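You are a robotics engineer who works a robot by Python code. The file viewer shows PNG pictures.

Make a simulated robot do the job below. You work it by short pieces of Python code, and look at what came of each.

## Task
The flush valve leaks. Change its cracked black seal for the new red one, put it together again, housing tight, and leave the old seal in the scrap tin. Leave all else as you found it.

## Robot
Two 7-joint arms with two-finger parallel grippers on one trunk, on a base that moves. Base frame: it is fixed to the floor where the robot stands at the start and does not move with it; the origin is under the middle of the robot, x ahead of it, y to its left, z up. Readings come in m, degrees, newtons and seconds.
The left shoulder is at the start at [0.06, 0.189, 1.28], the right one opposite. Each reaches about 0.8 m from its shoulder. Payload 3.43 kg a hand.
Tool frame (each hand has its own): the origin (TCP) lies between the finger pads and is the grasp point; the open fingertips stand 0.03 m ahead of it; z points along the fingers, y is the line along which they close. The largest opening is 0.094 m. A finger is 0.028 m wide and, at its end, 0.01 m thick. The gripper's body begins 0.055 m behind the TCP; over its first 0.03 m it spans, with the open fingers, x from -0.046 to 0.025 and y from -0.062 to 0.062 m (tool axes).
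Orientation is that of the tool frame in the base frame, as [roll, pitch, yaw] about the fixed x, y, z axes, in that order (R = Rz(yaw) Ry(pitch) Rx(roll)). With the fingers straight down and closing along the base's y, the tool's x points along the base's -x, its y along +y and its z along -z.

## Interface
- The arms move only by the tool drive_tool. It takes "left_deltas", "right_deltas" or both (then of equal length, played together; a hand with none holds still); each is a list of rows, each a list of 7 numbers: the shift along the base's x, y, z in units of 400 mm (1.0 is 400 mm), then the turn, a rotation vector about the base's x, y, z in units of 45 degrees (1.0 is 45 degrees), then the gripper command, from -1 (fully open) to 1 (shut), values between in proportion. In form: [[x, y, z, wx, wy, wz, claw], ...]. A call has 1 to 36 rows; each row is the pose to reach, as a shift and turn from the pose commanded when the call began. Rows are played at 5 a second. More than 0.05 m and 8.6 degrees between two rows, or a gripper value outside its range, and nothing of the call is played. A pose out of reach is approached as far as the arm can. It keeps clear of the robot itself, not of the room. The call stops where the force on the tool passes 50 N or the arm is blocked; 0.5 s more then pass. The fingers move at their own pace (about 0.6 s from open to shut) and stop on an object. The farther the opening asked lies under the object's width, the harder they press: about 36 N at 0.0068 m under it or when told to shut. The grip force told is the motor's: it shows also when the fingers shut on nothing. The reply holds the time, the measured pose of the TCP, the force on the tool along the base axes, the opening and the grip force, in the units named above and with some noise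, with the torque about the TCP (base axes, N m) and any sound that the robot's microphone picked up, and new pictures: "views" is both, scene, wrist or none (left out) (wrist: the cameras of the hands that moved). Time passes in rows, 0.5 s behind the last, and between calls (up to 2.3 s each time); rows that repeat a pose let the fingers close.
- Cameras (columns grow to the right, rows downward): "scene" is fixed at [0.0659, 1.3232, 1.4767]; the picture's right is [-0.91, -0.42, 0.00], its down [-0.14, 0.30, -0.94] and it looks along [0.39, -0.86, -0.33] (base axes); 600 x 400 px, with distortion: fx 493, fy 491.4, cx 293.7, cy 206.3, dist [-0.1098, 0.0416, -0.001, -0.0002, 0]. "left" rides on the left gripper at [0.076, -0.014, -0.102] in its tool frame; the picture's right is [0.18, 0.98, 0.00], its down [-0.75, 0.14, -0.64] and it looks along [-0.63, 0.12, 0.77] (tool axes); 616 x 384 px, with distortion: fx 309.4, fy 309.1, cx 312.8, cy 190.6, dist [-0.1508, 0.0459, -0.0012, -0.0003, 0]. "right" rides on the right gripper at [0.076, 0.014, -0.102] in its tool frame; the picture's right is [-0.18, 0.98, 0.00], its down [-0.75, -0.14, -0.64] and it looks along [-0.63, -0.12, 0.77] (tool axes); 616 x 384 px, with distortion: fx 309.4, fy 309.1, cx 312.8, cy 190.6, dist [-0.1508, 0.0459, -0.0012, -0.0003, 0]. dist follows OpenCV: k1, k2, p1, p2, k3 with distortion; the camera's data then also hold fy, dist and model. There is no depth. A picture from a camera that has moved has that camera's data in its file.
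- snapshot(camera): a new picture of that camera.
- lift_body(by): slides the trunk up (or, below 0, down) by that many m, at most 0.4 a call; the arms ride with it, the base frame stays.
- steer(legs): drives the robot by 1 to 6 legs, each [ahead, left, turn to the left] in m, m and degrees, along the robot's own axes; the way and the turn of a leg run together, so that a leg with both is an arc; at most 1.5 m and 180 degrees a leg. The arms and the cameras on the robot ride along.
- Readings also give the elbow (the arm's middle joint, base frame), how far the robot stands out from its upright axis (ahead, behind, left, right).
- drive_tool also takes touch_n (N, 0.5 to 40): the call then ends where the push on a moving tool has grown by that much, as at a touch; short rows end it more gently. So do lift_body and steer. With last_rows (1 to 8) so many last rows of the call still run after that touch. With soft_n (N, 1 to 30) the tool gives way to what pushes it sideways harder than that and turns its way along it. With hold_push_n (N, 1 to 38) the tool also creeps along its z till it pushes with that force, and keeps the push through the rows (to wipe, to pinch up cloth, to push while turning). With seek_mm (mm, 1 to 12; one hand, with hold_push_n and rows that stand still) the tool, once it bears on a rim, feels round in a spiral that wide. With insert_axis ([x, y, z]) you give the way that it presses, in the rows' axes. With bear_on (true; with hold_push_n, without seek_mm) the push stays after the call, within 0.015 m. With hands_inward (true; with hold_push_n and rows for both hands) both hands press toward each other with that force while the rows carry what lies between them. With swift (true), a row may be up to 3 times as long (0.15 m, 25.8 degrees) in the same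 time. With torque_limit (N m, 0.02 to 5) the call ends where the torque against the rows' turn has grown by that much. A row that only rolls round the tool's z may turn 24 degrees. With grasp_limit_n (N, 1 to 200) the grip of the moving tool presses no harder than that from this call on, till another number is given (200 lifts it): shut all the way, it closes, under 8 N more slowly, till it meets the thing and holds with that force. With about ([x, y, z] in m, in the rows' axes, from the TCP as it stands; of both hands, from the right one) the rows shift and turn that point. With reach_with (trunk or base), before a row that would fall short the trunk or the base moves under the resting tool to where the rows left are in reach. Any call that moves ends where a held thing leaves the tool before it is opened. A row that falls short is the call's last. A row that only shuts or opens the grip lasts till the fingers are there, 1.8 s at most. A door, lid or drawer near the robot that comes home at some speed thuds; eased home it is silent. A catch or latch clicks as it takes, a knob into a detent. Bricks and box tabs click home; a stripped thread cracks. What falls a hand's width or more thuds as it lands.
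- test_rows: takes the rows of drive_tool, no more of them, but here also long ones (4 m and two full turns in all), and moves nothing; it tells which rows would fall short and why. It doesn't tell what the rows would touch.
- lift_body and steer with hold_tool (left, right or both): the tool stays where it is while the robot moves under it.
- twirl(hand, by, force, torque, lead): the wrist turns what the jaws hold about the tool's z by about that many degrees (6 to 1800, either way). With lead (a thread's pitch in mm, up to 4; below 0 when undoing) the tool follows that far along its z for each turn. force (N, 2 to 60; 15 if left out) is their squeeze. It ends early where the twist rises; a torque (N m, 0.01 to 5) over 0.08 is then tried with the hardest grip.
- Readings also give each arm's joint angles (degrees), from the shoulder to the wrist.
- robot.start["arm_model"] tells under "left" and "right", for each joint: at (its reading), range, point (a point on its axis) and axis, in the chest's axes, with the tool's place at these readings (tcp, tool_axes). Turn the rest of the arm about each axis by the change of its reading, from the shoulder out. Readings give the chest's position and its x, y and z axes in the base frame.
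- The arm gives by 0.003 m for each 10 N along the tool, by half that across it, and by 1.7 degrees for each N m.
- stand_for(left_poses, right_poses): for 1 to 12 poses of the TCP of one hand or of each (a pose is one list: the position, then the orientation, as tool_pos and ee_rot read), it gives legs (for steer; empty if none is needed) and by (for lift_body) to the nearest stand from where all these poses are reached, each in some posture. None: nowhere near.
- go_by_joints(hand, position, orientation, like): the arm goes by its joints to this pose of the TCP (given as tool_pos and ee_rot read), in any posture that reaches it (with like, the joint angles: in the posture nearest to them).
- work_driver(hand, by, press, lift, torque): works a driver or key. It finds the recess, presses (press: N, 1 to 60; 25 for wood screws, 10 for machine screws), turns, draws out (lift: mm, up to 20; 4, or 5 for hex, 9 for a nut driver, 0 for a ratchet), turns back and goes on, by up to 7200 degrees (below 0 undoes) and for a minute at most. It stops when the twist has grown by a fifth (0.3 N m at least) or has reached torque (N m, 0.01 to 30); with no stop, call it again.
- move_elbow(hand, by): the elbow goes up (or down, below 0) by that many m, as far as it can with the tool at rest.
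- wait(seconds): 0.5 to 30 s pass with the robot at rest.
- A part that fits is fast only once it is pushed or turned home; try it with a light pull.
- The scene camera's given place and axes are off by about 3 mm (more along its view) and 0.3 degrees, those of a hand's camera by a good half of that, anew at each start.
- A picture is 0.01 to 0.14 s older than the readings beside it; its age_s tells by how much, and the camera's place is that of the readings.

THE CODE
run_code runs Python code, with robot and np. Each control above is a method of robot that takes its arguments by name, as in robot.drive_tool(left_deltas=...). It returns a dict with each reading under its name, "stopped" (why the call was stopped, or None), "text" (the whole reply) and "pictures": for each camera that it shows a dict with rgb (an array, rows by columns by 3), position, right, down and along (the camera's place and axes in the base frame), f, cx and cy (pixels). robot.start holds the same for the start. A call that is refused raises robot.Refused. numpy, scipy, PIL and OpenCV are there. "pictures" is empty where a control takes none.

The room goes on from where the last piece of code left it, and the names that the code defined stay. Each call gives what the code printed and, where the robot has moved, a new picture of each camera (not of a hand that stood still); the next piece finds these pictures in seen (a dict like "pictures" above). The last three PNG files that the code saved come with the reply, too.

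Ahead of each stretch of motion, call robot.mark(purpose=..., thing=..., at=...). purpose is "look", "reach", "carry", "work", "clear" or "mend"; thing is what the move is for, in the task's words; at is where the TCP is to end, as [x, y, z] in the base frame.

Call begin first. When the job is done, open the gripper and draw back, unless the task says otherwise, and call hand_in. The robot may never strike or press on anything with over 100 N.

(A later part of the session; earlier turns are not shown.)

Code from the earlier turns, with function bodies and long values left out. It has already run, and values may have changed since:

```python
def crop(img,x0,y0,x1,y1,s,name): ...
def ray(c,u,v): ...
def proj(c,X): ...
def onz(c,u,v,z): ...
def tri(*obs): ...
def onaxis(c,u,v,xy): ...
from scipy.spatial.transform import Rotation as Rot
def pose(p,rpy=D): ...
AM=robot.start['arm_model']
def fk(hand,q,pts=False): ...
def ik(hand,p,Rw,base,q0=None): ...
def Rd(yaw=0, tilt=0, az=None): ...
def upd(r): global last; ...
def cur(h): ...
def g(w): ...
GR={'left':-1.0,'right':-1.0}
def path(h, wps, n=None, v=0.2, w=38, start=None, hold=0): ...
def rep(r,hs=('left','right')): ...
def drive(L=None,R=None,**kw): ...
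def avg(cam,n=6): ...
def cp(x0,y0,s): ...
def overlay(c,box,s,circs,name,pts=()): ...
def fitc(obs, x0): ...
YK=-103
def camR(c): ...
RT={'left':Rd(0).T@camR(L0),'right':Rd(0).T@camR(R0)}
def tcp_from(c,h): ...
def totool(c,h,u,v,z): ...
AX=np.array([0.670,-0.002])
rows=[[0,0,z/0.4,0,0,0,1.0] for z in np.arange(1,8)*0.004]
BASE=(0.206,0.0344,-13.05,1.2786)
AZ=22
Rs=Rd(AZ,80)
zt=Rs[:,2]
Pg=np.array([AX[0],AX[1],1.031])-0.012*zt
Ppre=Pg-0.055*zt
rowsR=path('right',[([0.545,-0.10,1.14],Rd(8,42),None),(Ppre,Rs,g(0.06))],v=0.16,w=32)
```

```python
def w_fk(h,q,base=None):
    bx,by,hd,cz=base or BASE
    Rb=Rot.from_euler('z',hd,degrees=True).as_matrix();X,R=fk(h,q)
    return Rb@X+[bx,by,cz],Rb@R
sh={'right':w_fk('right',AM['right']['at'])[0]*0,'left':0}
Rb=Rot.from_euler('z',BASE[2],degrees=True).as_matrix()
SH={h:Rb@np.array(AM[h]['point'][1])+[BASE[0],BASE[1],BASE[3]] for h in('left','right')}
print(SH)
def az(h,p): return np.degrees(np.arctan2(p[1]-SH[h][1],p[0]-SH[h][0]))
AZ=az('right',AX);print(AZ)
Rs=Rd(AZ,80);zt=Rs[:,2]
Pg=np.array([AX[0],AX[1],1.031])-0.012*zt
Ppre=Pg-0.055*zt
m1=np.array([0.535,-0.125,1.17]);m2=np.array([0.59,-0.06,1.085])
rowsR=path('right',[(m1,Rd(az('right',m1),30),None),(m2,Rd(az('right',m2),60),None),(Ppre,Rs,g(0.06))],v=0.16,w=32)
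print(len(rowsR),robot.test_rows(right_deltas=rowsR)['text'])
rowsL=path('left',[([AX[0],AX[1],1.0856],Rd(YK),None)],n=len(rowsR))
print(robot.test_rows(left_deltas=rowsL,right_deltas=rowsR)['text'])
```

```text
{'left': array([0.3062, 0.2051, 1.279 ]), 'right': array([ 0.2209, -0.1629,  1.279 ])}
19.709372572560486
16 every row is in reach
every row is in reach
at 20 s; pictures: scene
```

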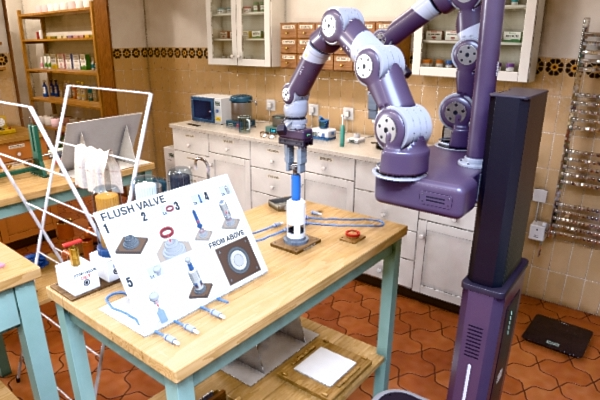

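```python
robot.mark(purpose='reach',thing='flush valve tube',at=Pg.tolist())
r=drive(L=rowsL,R=rowsR)
R3=avg('right')
overlay(R3,(200,0,440,230),4,[(AX[0],AX[1],1.047,0.013),(AX[0],AX[1],0.9846,0.03),(AX[0],AX[1],0.996,0.014)],'a.png');
crop(avg('scene')['rgb'],255,120,395,260,7,'b.png')
```

```text
t 24.0 stopped: None
  left [0.6701, -0.0013, 1.0873] [180.0, 0.3, 76.9] F [0.5, -0.2, -1.6] T [-0.01, -0.01, -0.01] gap 0.0338 gf 35.7 q [-16.4, 38.0, 5.3, 101.6, 0.3, 34.9, -73.6]
  right [0.6062, -0.0245, 1.0413] [179.7, 79.8, -160.9] F [-0.1, -0.8, -0.2] T [0.04, -0.02, 0.0] gap 0.0594 gf 0.0 q [-33.2, 34.2, 64.8, 95.4, 0.5, -94.3, 0.1]
  chest [0.2065, 0.0338, 1.2772] ["left joints allow a turn about the tool's z of: [100.0, -240.0]", "right joints allow a turn about the tool's z of: [170.0, -170.0]"]
at 24 s; pictures: scene, right, left, a.png, b.png
```

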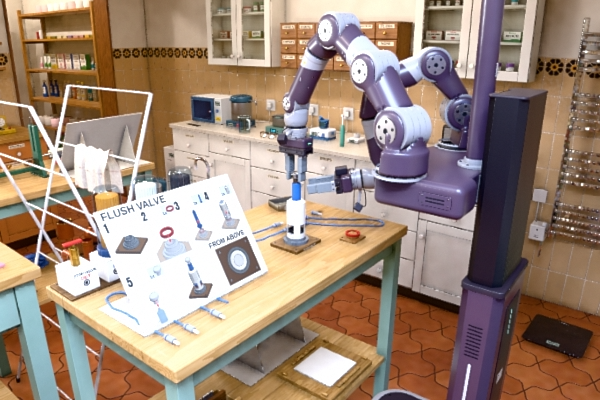

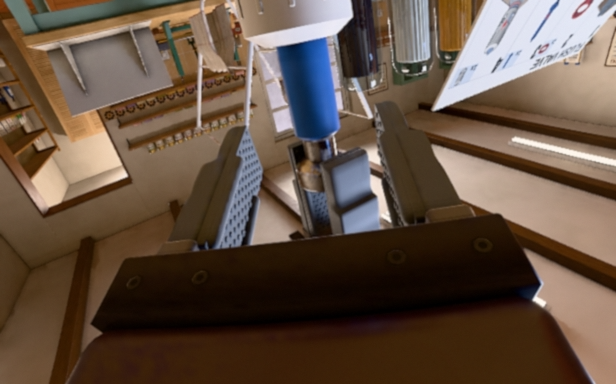

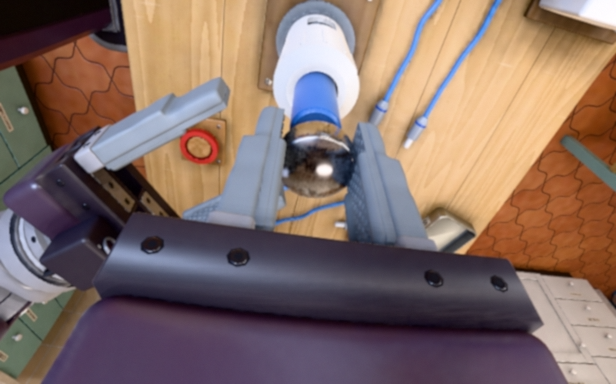

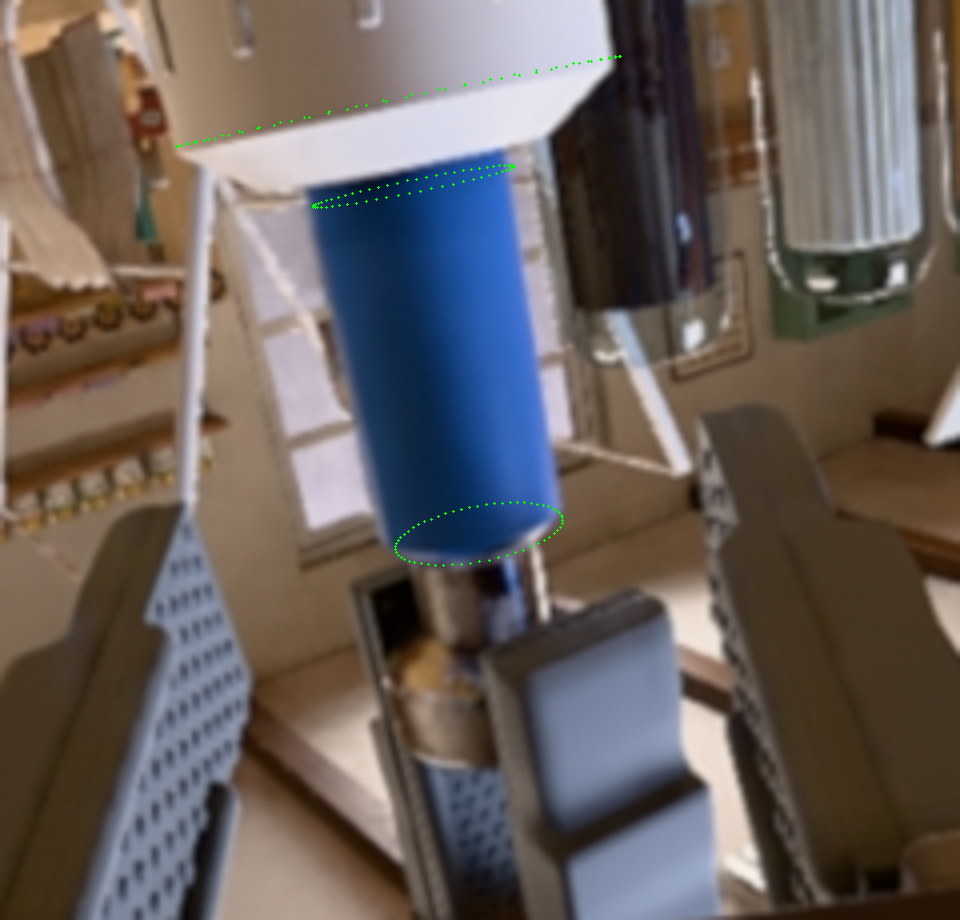

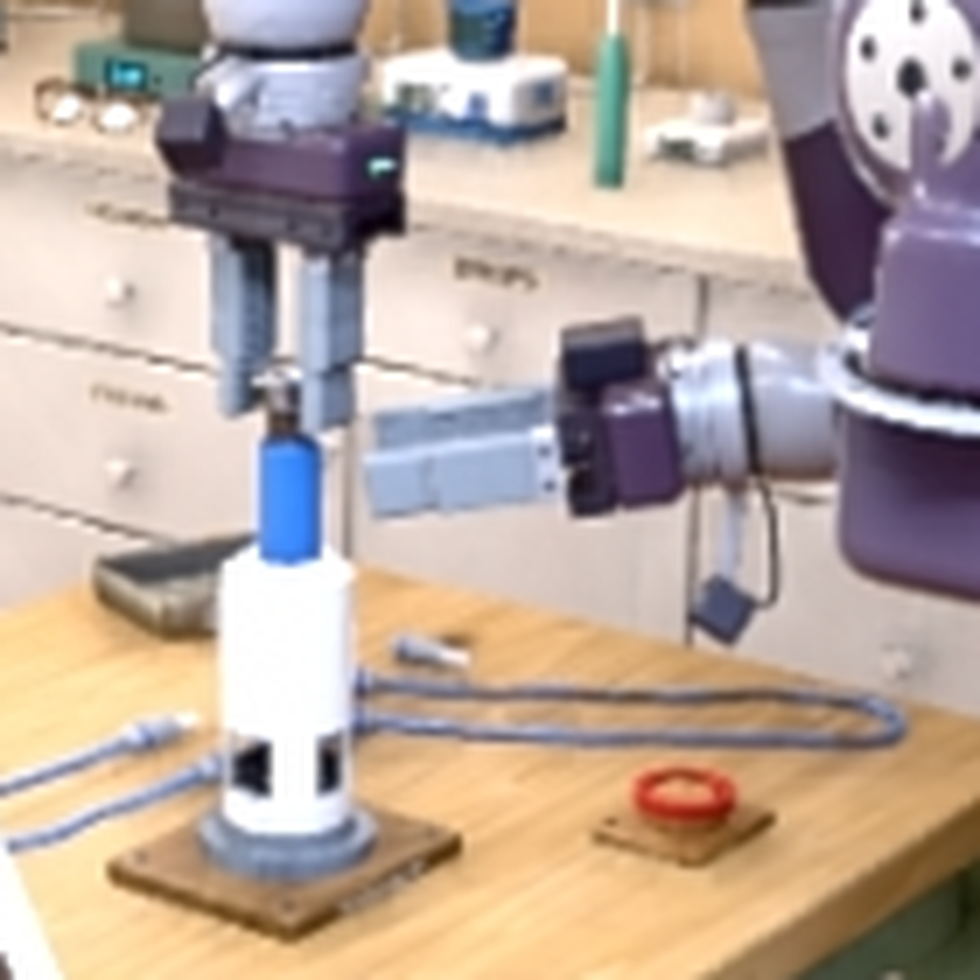

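```python
a=cp(200,0,4)
print('right finger corners',totool(R3,'right',*a(186,507),0.03),totool(R3,'right',*a(699,418),0.03),tcp_from(R3,'right'))
rows=path('right',[(Pg,Rs,g(0.05))],v=0.07)
rows+=[rows[-1][:6]+[1.0]]*3
r=drive(R=rows);rep(r,['left'])
crop(avg('right')['rgb'],200,0,440,260,4,'a.png')
```

```text
right finger corners [ 0.0128 -0.0306  0.03  ] [0.0129 0.0306 0.03  ] (array([ 0.6065, -0.0249,  1.0419]), array([ 179.5266,   79.7755, -160.9327]))
t 26.2 stopped: None
  right [0.6615, -0.0065, 1.0329] [179.1, 80.0, -161.0] F [0.7, -0.4, 0.1] T [-0.03, 0.0, 0.04] gap 0.0278 gf 36.1 q [-32.6, 39.6, 58.8, 86.9, -0.4, -85.3, 0.1]
  chest [0.2067, 0.0338, 1.2772] ["right joints allow a turn about the tool's z of: [170.0, -170.0]"]
t 26.2 stopped: None
  left [0.6701, -0.0013, 1.0874] [180.0, 0.3, 76.9] F [0.5, 0.4, -0.2] T [0.02, 0.0, 0.02] gap 0.0338 gf 35.8 q [-16.5, 37.9, 5.3, 101.6, 0.3, 34.9, -73.6]
  chest [0.2067, 0.0338, 1.2772] ["right joints allow a turn about the tool's z of: [170.0, -170.0]"]
at 26 s; pictures: scene, right, a.png
```

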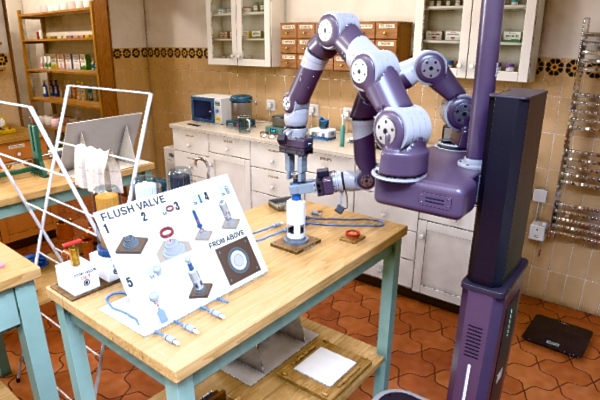

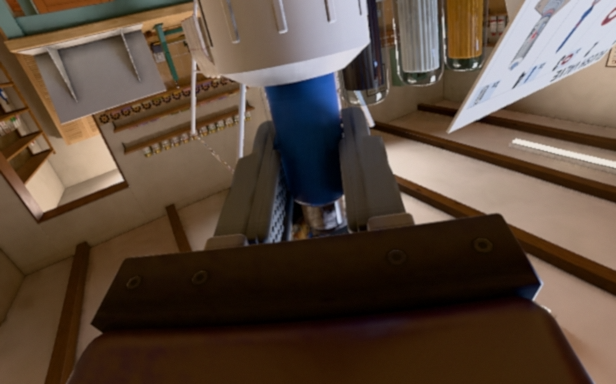

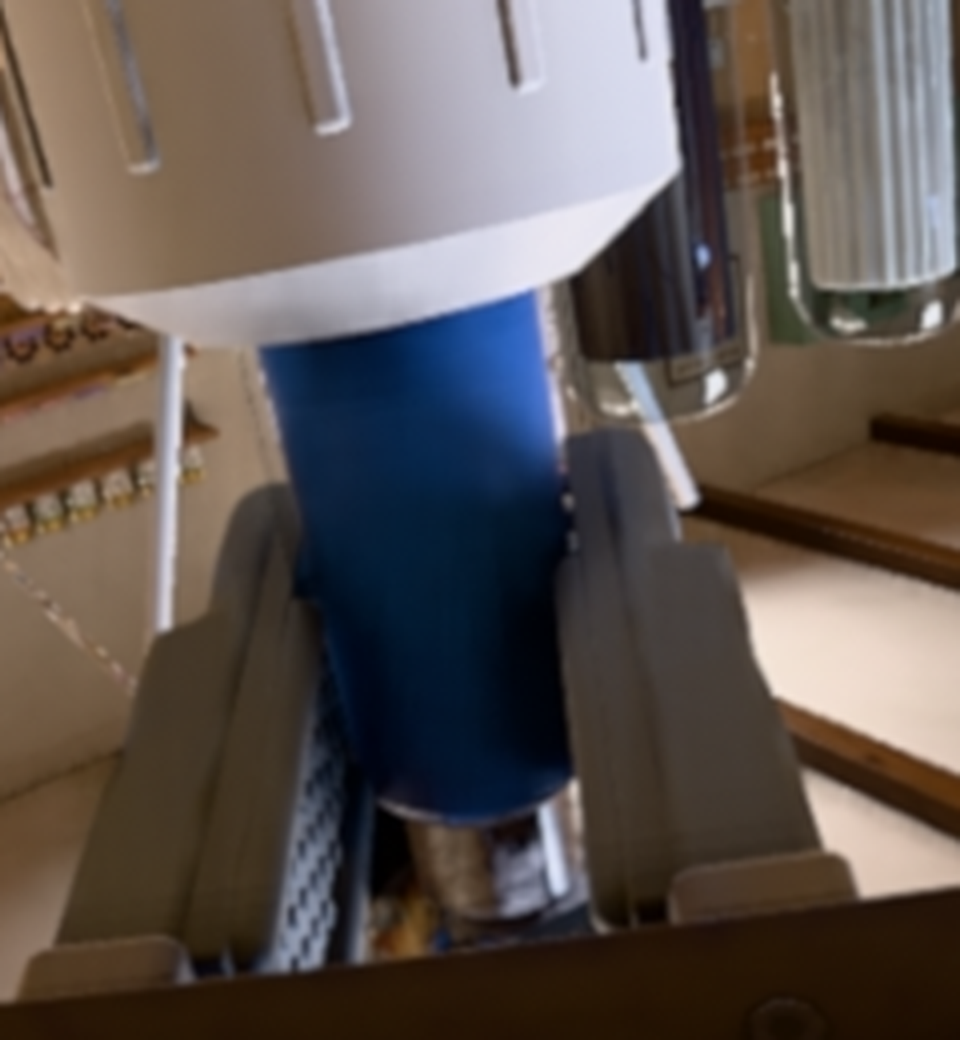

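```python
robot.mark(purpose='work',thing='flush valve knob',at=[0.670,-0.002,1.097])
KN1=cur('left');TB1=cur('right')
rows=[[0,0,z/0.4,0,0,0,1.0] for z in (0.003,0.006,0.009,0.009,0.009)]
r=drive(L=rows,touch_n=28);rep(r,['right'])
crop(avg('right')['rgb'],200,0,440,260,4,'a.png')
crop(avg('left')['rgb'],200,0,440,230,4,'b.png')
crop(avg('scene')['rgb'],265,130,335,220,10,'c.png')
```

```text
t 27.4 stopped: None
  left [0.6699, -0.0015, 1.0959] [180.0, 0.4, 76.9] F [0.2, 0.0, 0.2] T [-0.04, 0.02, 0.01] gap 0.0338 gf 36.1 q [-16.4, 36.9, 4.9, 101.8, 0.4, 36.2, -73.8]
  chest [0.2067, 0.0338, 1.2772] ["left joints allow a turn about the tool's z of: [100.0, -240.0]", 'heard: pop']
t 27.4 stopped: None
  right [0.6615, -0.0063, 1.0327] [179.2, 79.9, -161.0] F [0.2, 0.6, -1.2] T [-0.05, 0.0, 0.01] gap 0.0278 gf 36.4 q [-32.6, 39.6, 58.8, 86.8, -0.4, -85.3, 0.0]
  chest [0.2067, 0.0338, 1.2772] ["left joints allow a turn about the tool's z of: [100.0, -240.0]", 'heard: pop']
at 27 s; pictures: scene, left, a.png, b.png, c.png
```

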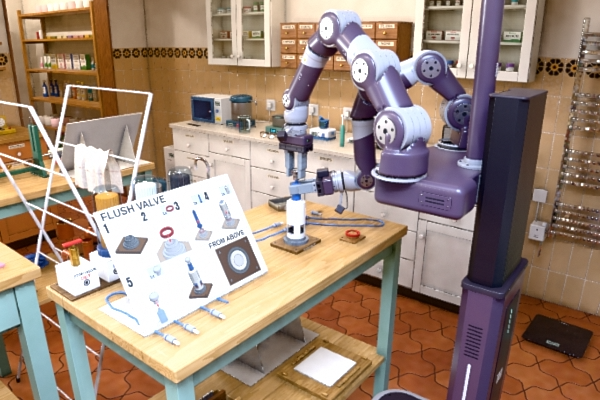

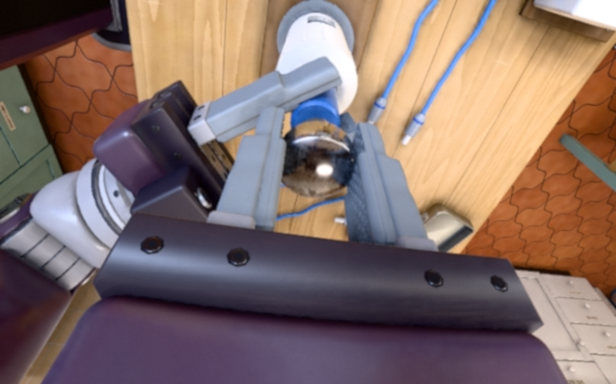

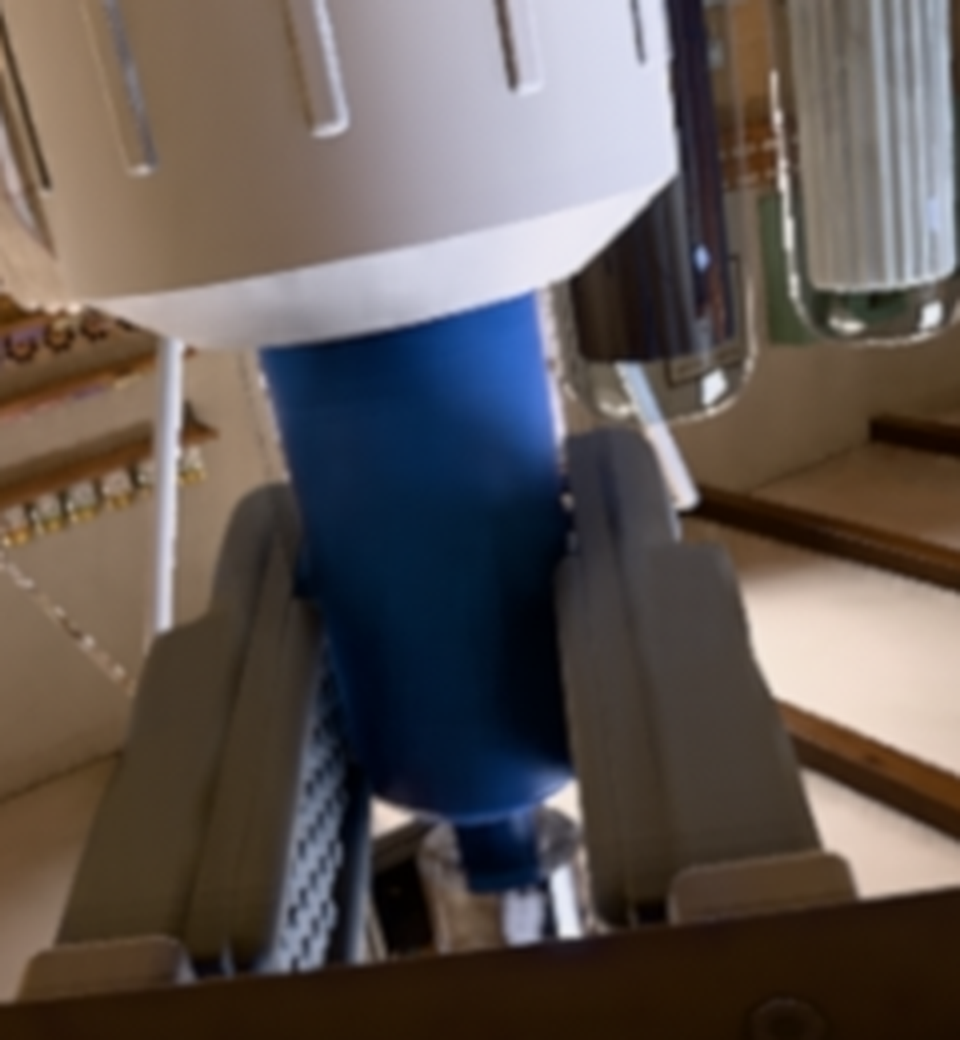

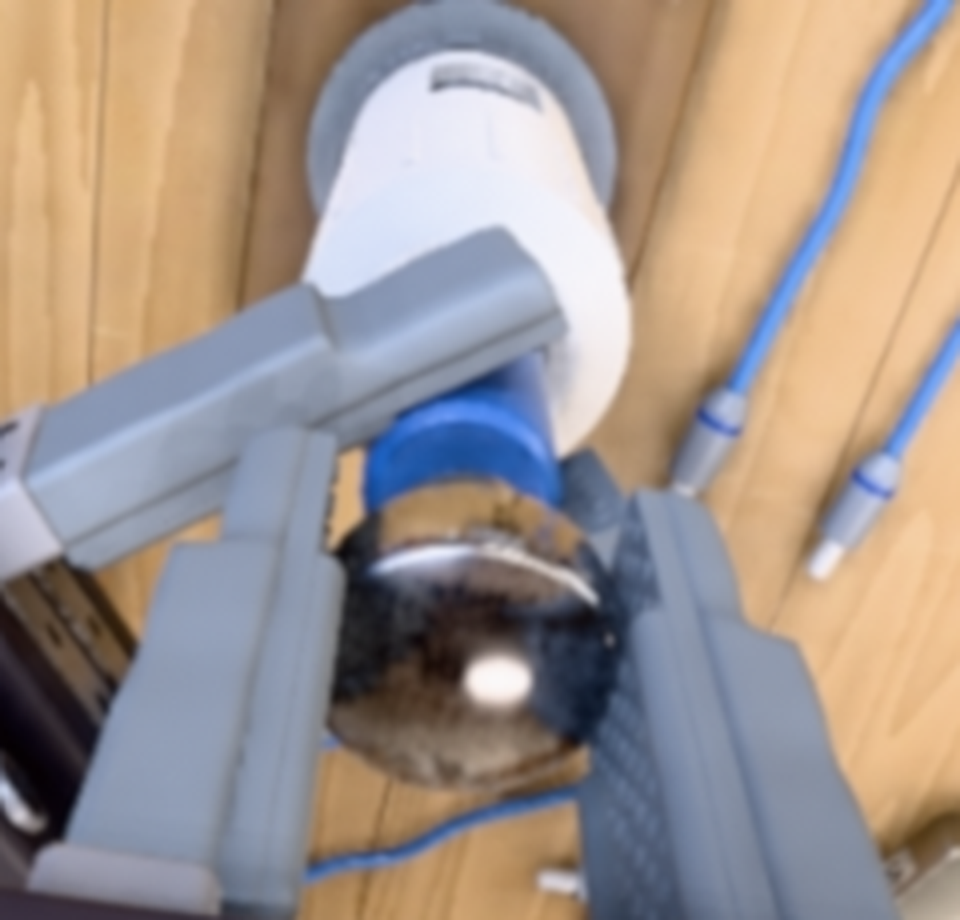

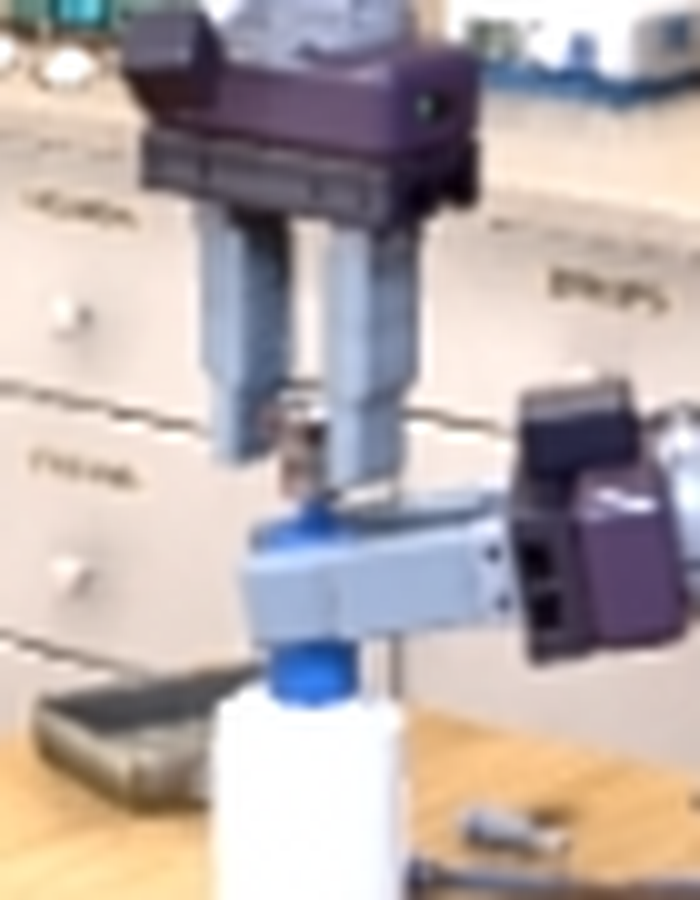

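```python
robot.mark(purpose='work',thing='flush valve knob',at=[0.670,-0.002,1.122])
pl,Rl=cur('left');pr,Rr=cur('right')
rowsL=path('left',[(pl+[0,0,0.026],None,None)],n=5)
rowsR=path('right',[(pr+[0,0,-0.015],None,None)],n=5)
r=drive(L=rowsL+[rowsL[-1]],R=rowsR+[rowsR[-1][:6]+[g(0.055)]])
KS=np.array([0.565,0.115])
pr,Rr=cur('right')
w1=pr-0.06*zt;w2=np.array([0.56,-0.10,1.05]);w3=np.array([0.515,-0.145,1.03])
def both(wl,wr,**kw):
    n=max(len(path('left',wl,**kw)),len(path('right',wr,**kw)))
    return path('left',wl,n=n,**kw),path('right',wr,n=n,**kw)
rowsL,rowsR=both([([0.63,0.06,1.11],Rd(YK),None),([KS[0],KS[1],0.99],None,None),([KS[0],KS[1],0.892],None,None)],
                 [(w1,None,None),(w2,Rd(az('right',w2),45),None),(w3,Rd(az('right',w3),0),g(0.07))],v=0.16,w=34)
tr=robot.test_rows(left_deltas=rowsL,right_deltas=rowsR)['text'];print(len(rowsL),tr)
if 'every row' in tr:
    robot.mark(purpose='carry',thing='flush valve knob',at=[KS[0],KS[1],0.88])
    r=drive(L=rowsL,R=rowsR)
```

```text
t 28.9 stopped: None
  left [0.6696, -0.0007, 1.1216] [180.0, 0.4, 76.9] F [-0.5, -0.3, -0.6] T [-0.01, -0.02, -0.02] gap 0.0338 gf 36.7 q [-16.4, 34.3, 3.7, 102.0, 0.3, 39.9, -73.7]
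  right [0.6608, -0.0071, 1.0178] [-178.9, 79.9, -159.0] F [0.5, -0.3, -0.7] T [-0.01, -0.01, -0.03] gap 0.0547 gf 0.0 q [-32.8, 42.8, 58.8, 84.1, -0.2, -85.7, -0.3]
  chest [0.2064, 0.0339, 1.2772] ["left joints allow a turn about the tool's z of: [100.0, -240.0]", "right joints allow a turn about the tool's z of: [170.0, -170.0]"]
16 every row is in reach
t 33.1 stopped: None
  left [0.5645, 0.1141, 0.8936] [179.8, -0.4, 77.0] F [0.3, -0.8, 0.3] T [-0.01, 0.0, -0.01] gap 0.0338 gf 35.7 q [-6.6, 28.1, 67.2, 83.1, -20.5, 1.5, -62.7]
  right [0.5145, -0.1458, 1.0297] [-179.9, 0.2, -176.8] F [0.1, 0.8, -0.5] T [0.01, -0.03, -0.01] gap 0.0707 gf 0.1 q [-16.5, 42.0, -5.2, 137.2, 0.0, 5.7, 0.2]
  chest [0.2071, 0.0343, 1.2768] ["left joints allow a turn about the tool's z of: [250.0, -250.0]", "right joints allow a turn about the tool's z of: [170.0, -170.0]"]
at 33 s; pictures: scene, right, left
```

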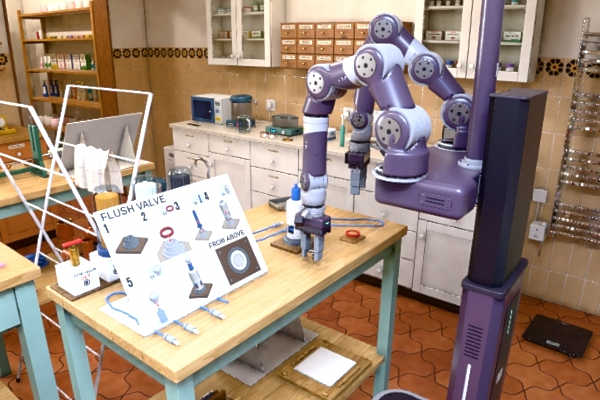

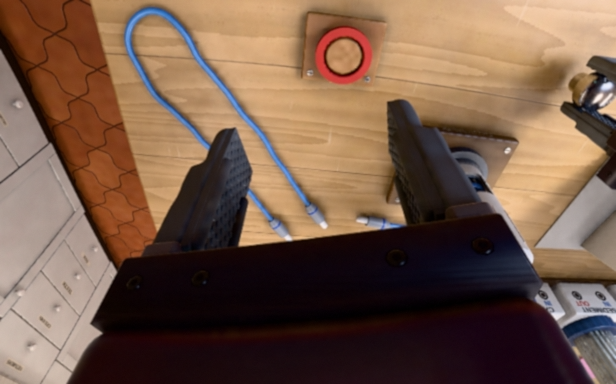

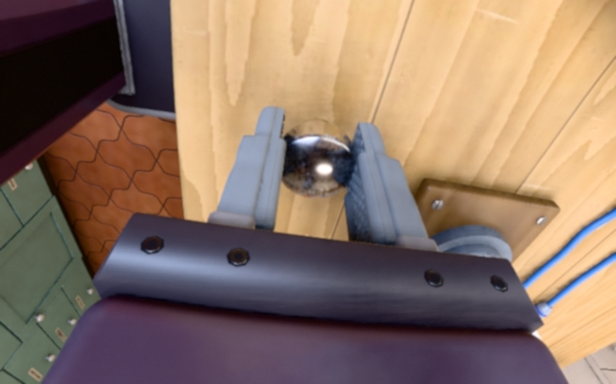

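```python
rows=[[0,0,-z/0.4,0,0,0,1.0] for z in (0.004,0.008,0.0105,0.0125,0.0145,0.0165,0.0185)]
print(robot.test_rows(left_deltas=rows)['text'])
r=drive(L=rows,touch_n=2.5)
R4=avg('right')
crop(R4['rgb'],516,30,616,150,8,'a.png')
crop(R4['rgb'],290,0,400,100,8,'b.png')
```

```text
every row is in reach
t 35.0 stopped: stopped in row 7 (left hand): the force on the tool changed by as much as was asked; the commanded pose now lies on the row's line, as far along as the tool got
  left [0.5635, 0.1152, 0.8779] [179.9, -0.4, 77.0] F [-0.4, -0.5, 0.2] T [0.02, 0.0, 0.02] gap 0.0338 gf 35.8 q [-6.7, 29.7, 70.1, 78.7, -21.1, 1.4, -62.1]
  chest [0.2076, 0.0343, 1.2768] ["left joints allow a turn about the tool's z of: [250.0, -250.0]", "stopped in row 7 (left hand): the force on the tool changed by as much as was asked; the commanded pose now lies on the row's line, as far along as the tool got"]
at 35 s; pictures: scene, left, a.png, b.png
```

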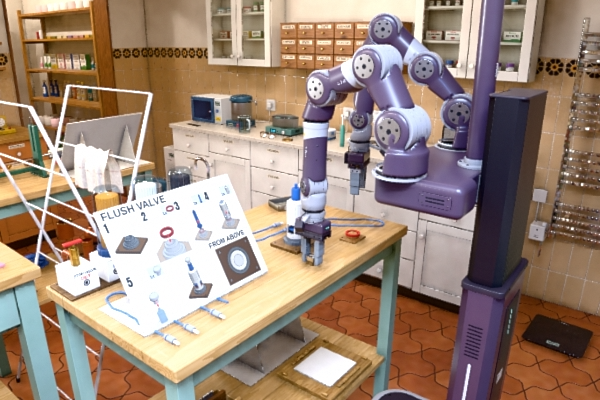

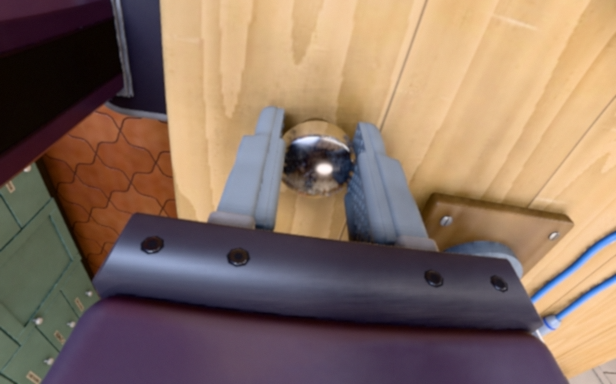

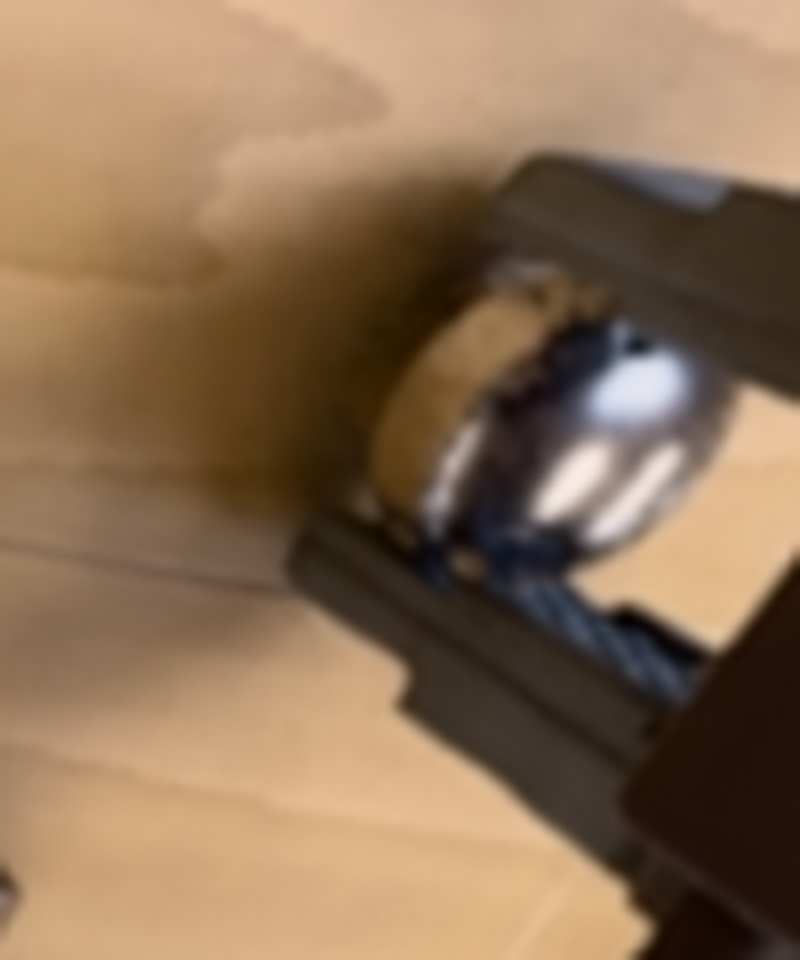

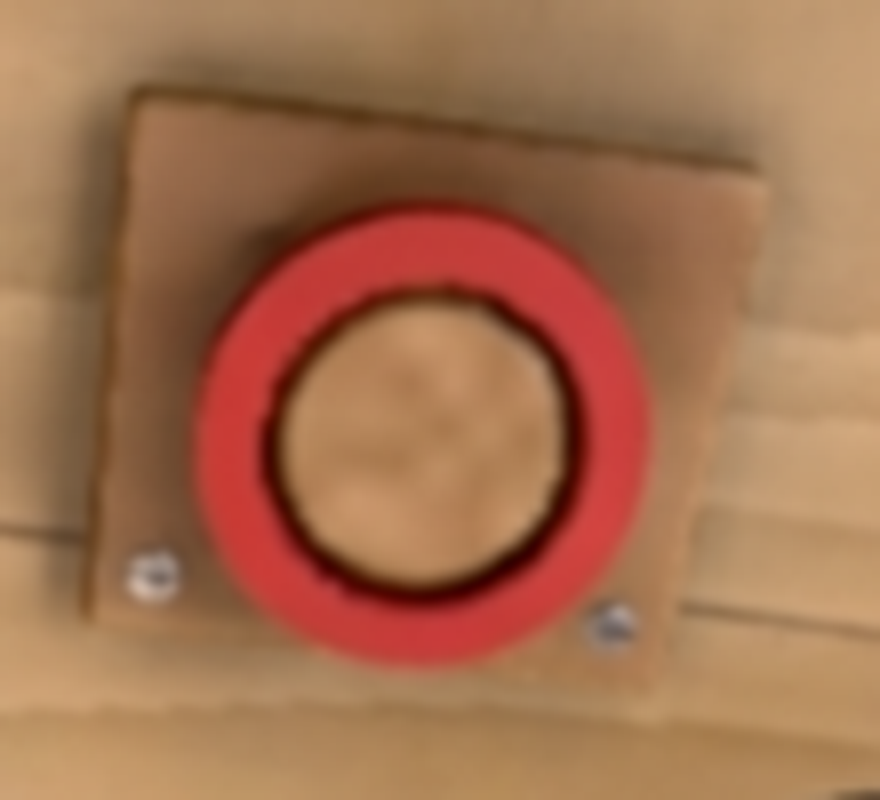

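```python
KNS=cur('left');KNSpic=avg('left')
YH=-183
robot.mark(purpose='clear',thing='flush valve knob',at=[0.5635,0.115,0.93])
p,R=cur('left')
rows0=[[0,0,0,0,0,0,g(0.052)]]
GR['left']=g(0.052)
rows=rows0+path('left',[(p+[0,0,0.04],None,None),([0.58,0.095,1.04],Rd(-135),g(0.08)),([0.635,0.035,1.10],Rd(-165),None),([AX[0],AX[1],1.092],Rd(YH),g(0.085))],v=0.17,w=38)
tr=robot.test_rows(left_deltas=rows)['text'];print(len(rows),tr)
if 'every row' in tr:
    robot.mark(purpose='reach',thing='flush valve housing',at=[AX[0],AX[1],0.998])
    r=drive(L=rows)
    L4=avg('left');S4=avg('scene')
    overlay(L4,(230,0,400,150),6,[(AX[0],AX[1],1.031,0.014),(AX[0],AX[1],0.9846,0.03),(AX[0],AX[1],0.859,0.0405),(AX[0],AX[1],1.045,0.005)],'a.png');
    crop(S4['rgb'],265,160,335,280,8,'b.png')
```

```text
14 every row is in reach
t 38.9 stopped: None
  left [0.6712, -0.0013, 1.093] [179.9, 0.0, -3.2] F [-0.7, 0.1, -0.1] T [-0.02, -0.01, 0.0] gap 0.0848 gf 0.2 q [-16.5, 46.1, -12.1, 110.6, 0.1, 35.1, -153.5]
  chest [0.2076, 0.034, 1.2768] ["left joints allow a turn about the tool's z of: [20.0, -320.0]"]
at 39 s; pictures: scene, left, a.png, b.png
```

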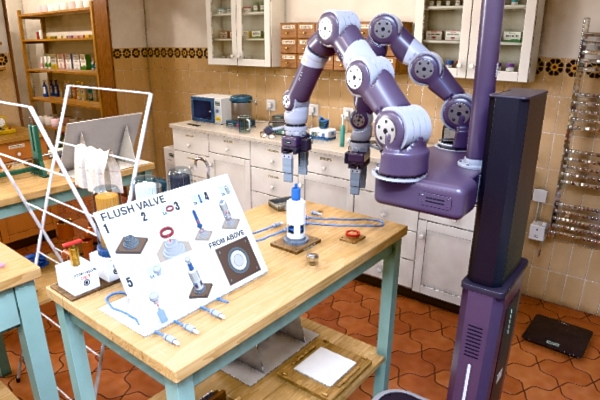

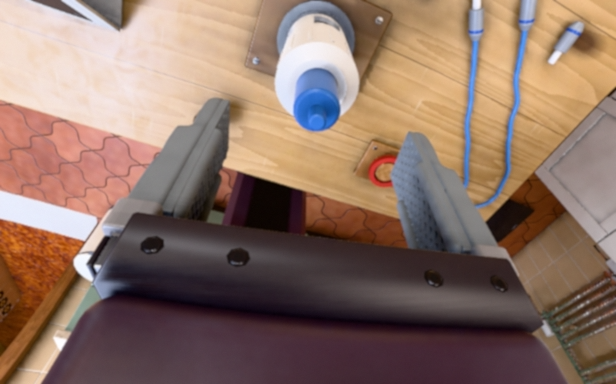

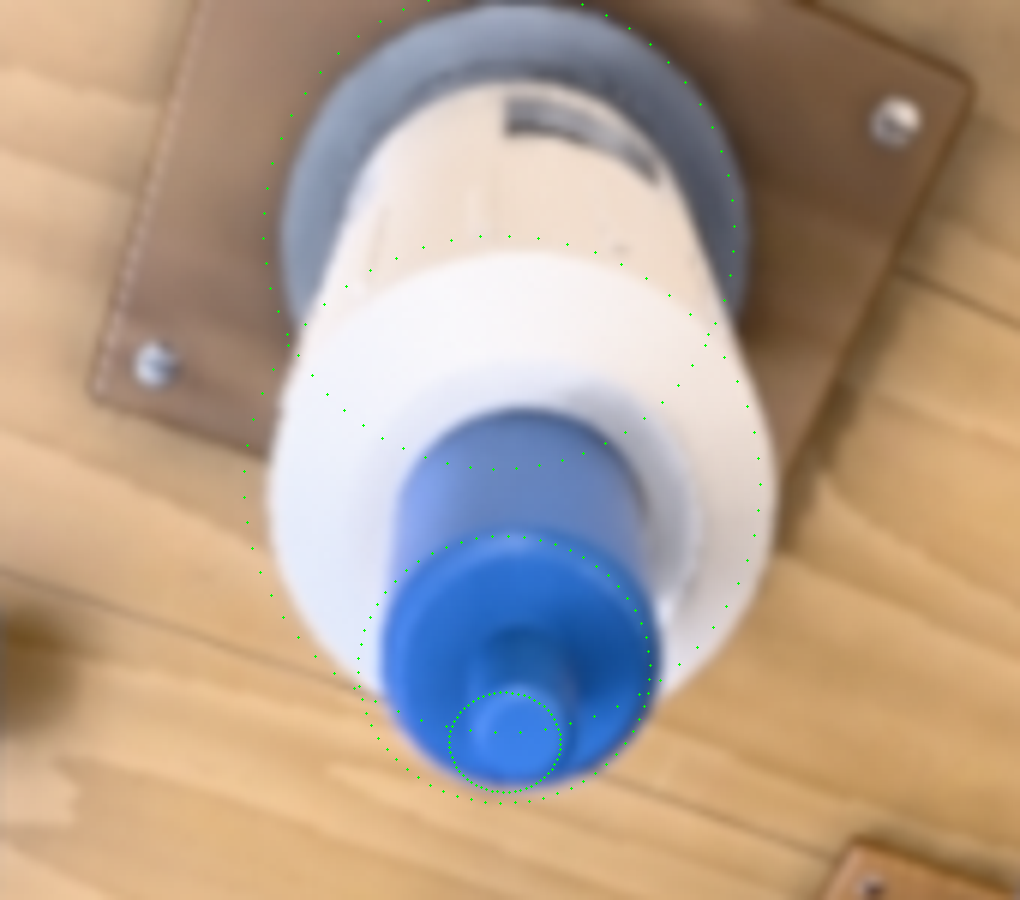

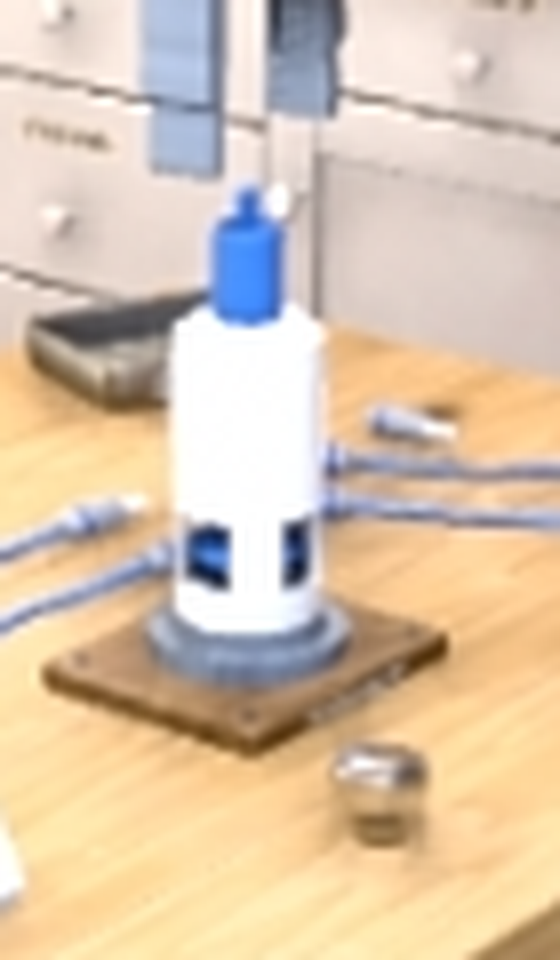

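```python
def cal(c,h):
    c=dict(c)
    if h=='left':
        R=camR(c)@RT[h].T; c['position']=c['position']+R@np.array([0,-0.002,0])
    return c
AX=np.array([0.670,-0.0023])
rows=path('left',[([AX[0],AX[1],0.997],Rd(YH),g(0.08))],v=0.1)
rows+=[rows[-1][:6]+[1.0]]*3
r=drive(L=rows)
L5=cal(avg('left'),'left')
overlay(L5,(200,0,440,260),4,[(AX[0],AX[1],1.031,0.014),(AX[0],AX[1],0.9846,0.03),(AX[0],AX[1],0.859,0.0405),(AX[0],AX[1],1.045,0.005)],'a.png');
crop(avg('scene')['rgb'],265,150,335,270,8,'b.png')
```

```text
t 41.3 stopped: None
  left [0.6696, -0.0025, 0.995] [179.9, 0.0, -2.8] F [0.9, -0.3, 0.2] T [-0.02, -0.02, 0.01] gap 0.0572 gf 36.3 q [-16.7, 57.2, -6.6, 106.3, 0.4, 22.8, -153.4]
  chest [0.2079, 0.0342, 1.2764] ["left joints allow a turn about the tool's z of: [20.0, -320.0]"]
at 41 s; pictures: scene, left, a.png, b.png
```

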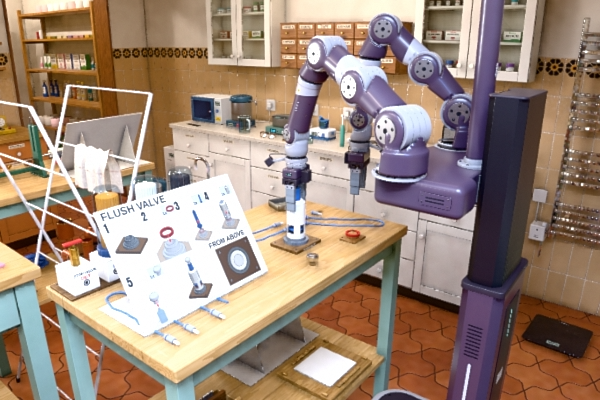

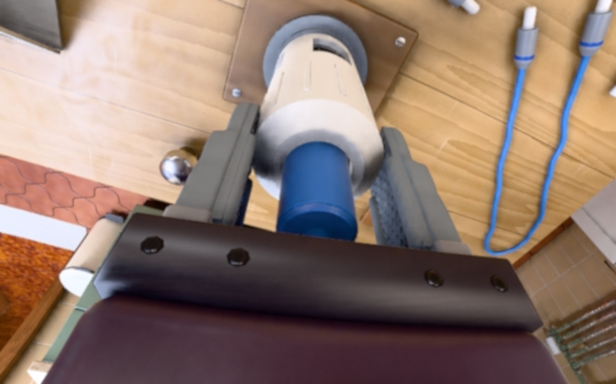

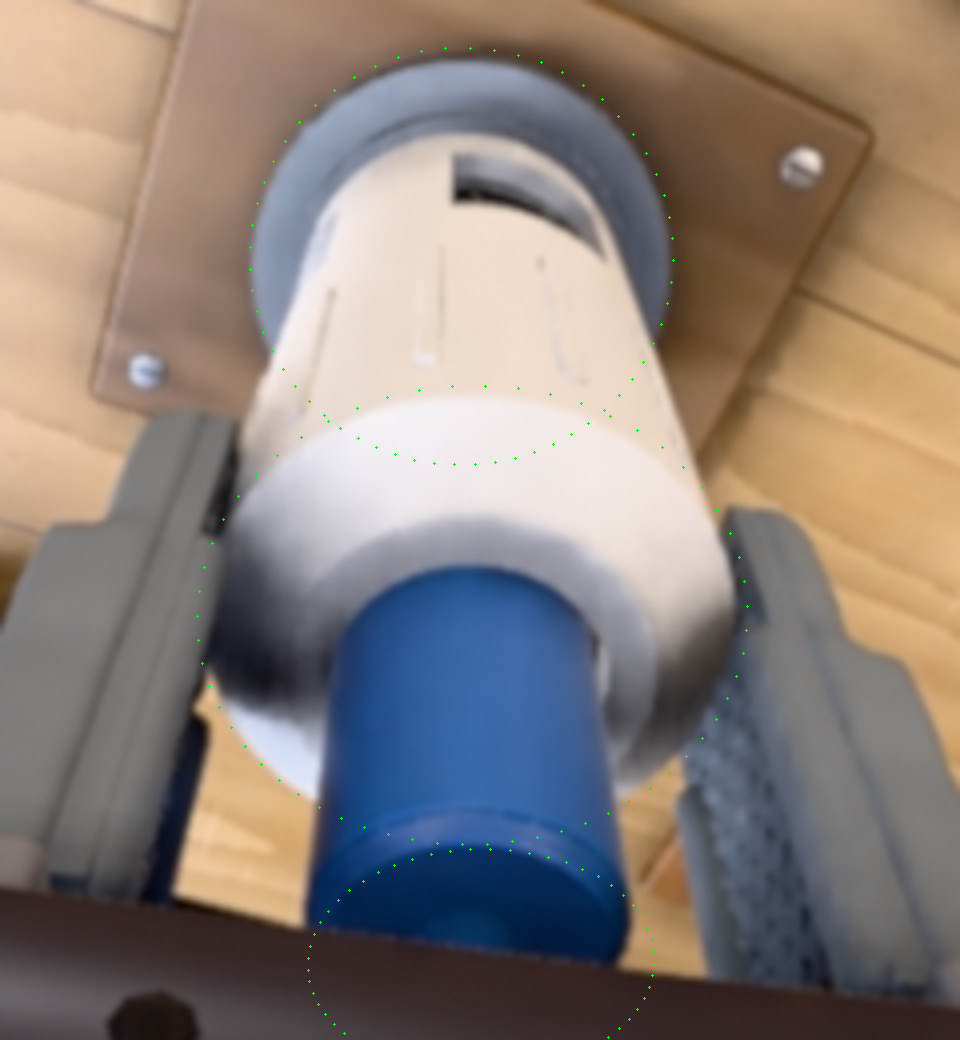

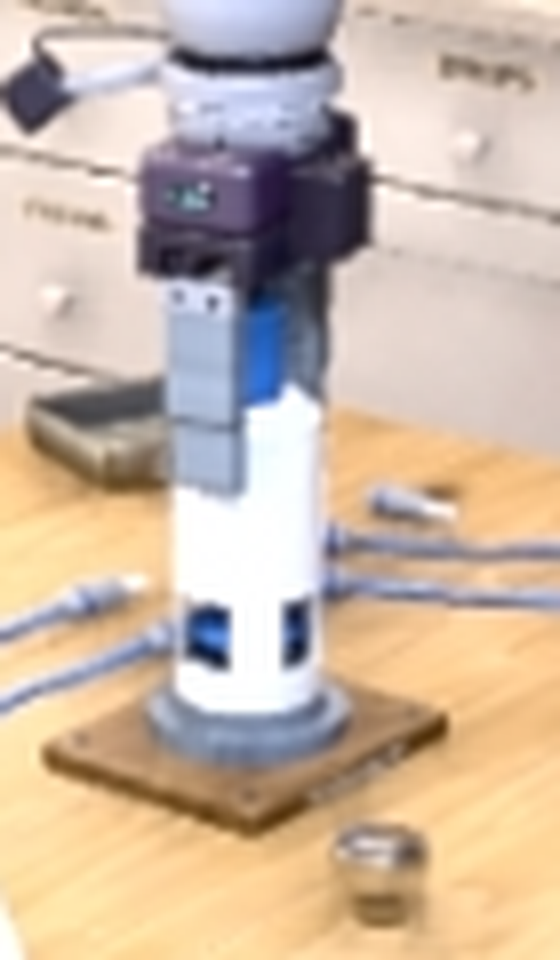

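```python
H0=cur('left')
def turn(deg,lead=3.0,step=15,grip=1.0,hold=2,dz0=0):
    n=int(np.ceil(abs(deg)/step))+1
    u=np.arange(1,n+1)/n;a=min(0.4,1.5/n)
    s=np.where(u<a,u*u/(2*a),np.where(u>1-a,1-a-(1-u)**2/(2*a),u-a/2))/(1-a)
    rows=[[0,0,(x*deg/360*lead/1000+dz0*x)/0.4,0,0,x*deg/45,grip] for x in s]
    return rows+[rows[-1]]*hold
robot.mark(purpose='work',thing='flush valve housing',at=[AX[0],AX[1],0.997])
r=drive(L=turn(90,step=12),torque_limit=2.5)
crop(avg('left')['rgb'],200,0,440,260,4,'a.png')
```

```text
t 43.7 stopped: None
  left [0.6708, -0.004, 0.998] [179.8, -0.1, 87.8] F [0.3, 1.5, 5.2] T [-0.07, 0.0, 0.03] gap 0.0572 gf 35.5 q [-16.9, 55.6, -3.9, 104.5, -0.3, 23.5, -61.9]
  chest [0.2068, 0.0356, 1.2763] ["left joints allow a turn about the tool's z of: [110.0, -230.0]"]
at 44 s; pictures: scene, left, a.png
```

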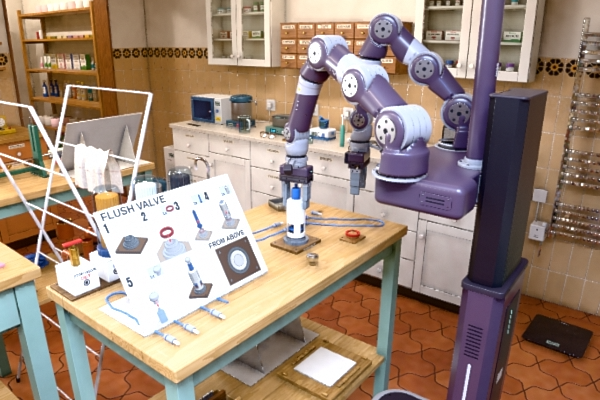

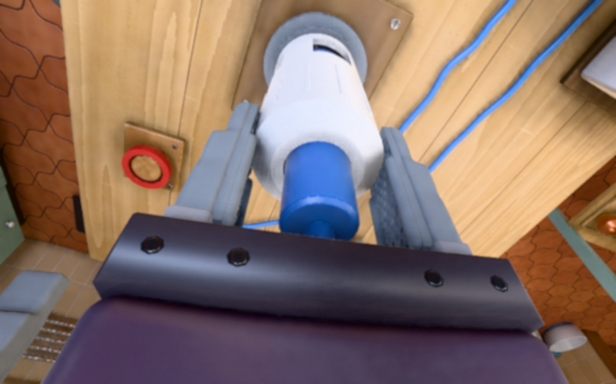

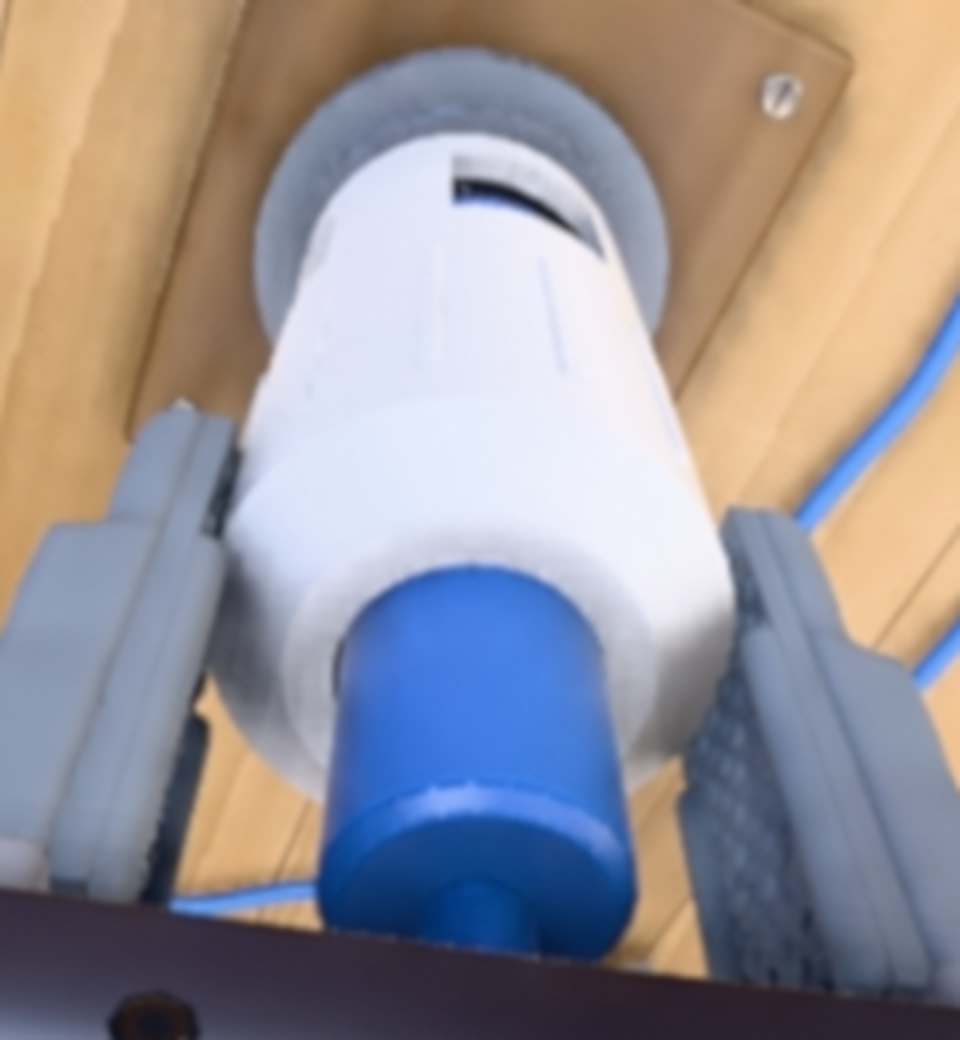

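```python
r=drive(L=turn(100,lead=10,step=15,dz0=0.002),torque_limit=2.0)
crop(avg('left')['rgb'],200,0,440,260,4,'a.png')
```

```text
t 45.8 stopped: None
  left [0.6692, -0.0036, 1.0008] [179.8, 0.2, -172.7] F [1.9, 1.2, 0.2] T [0.12, -0.18, 0.03] gap 0.0572 gf 36.3 q [-17.0, 53.5, -1.0, 103.4, -1.0, 24.0, 38.5]
  chest [0.207, 0.0349, 1.2769] ["left joints allow a turn about the tool's z of: [210.0, -130.0]"]
at 46 s; pictures: scene, left, a.png
```

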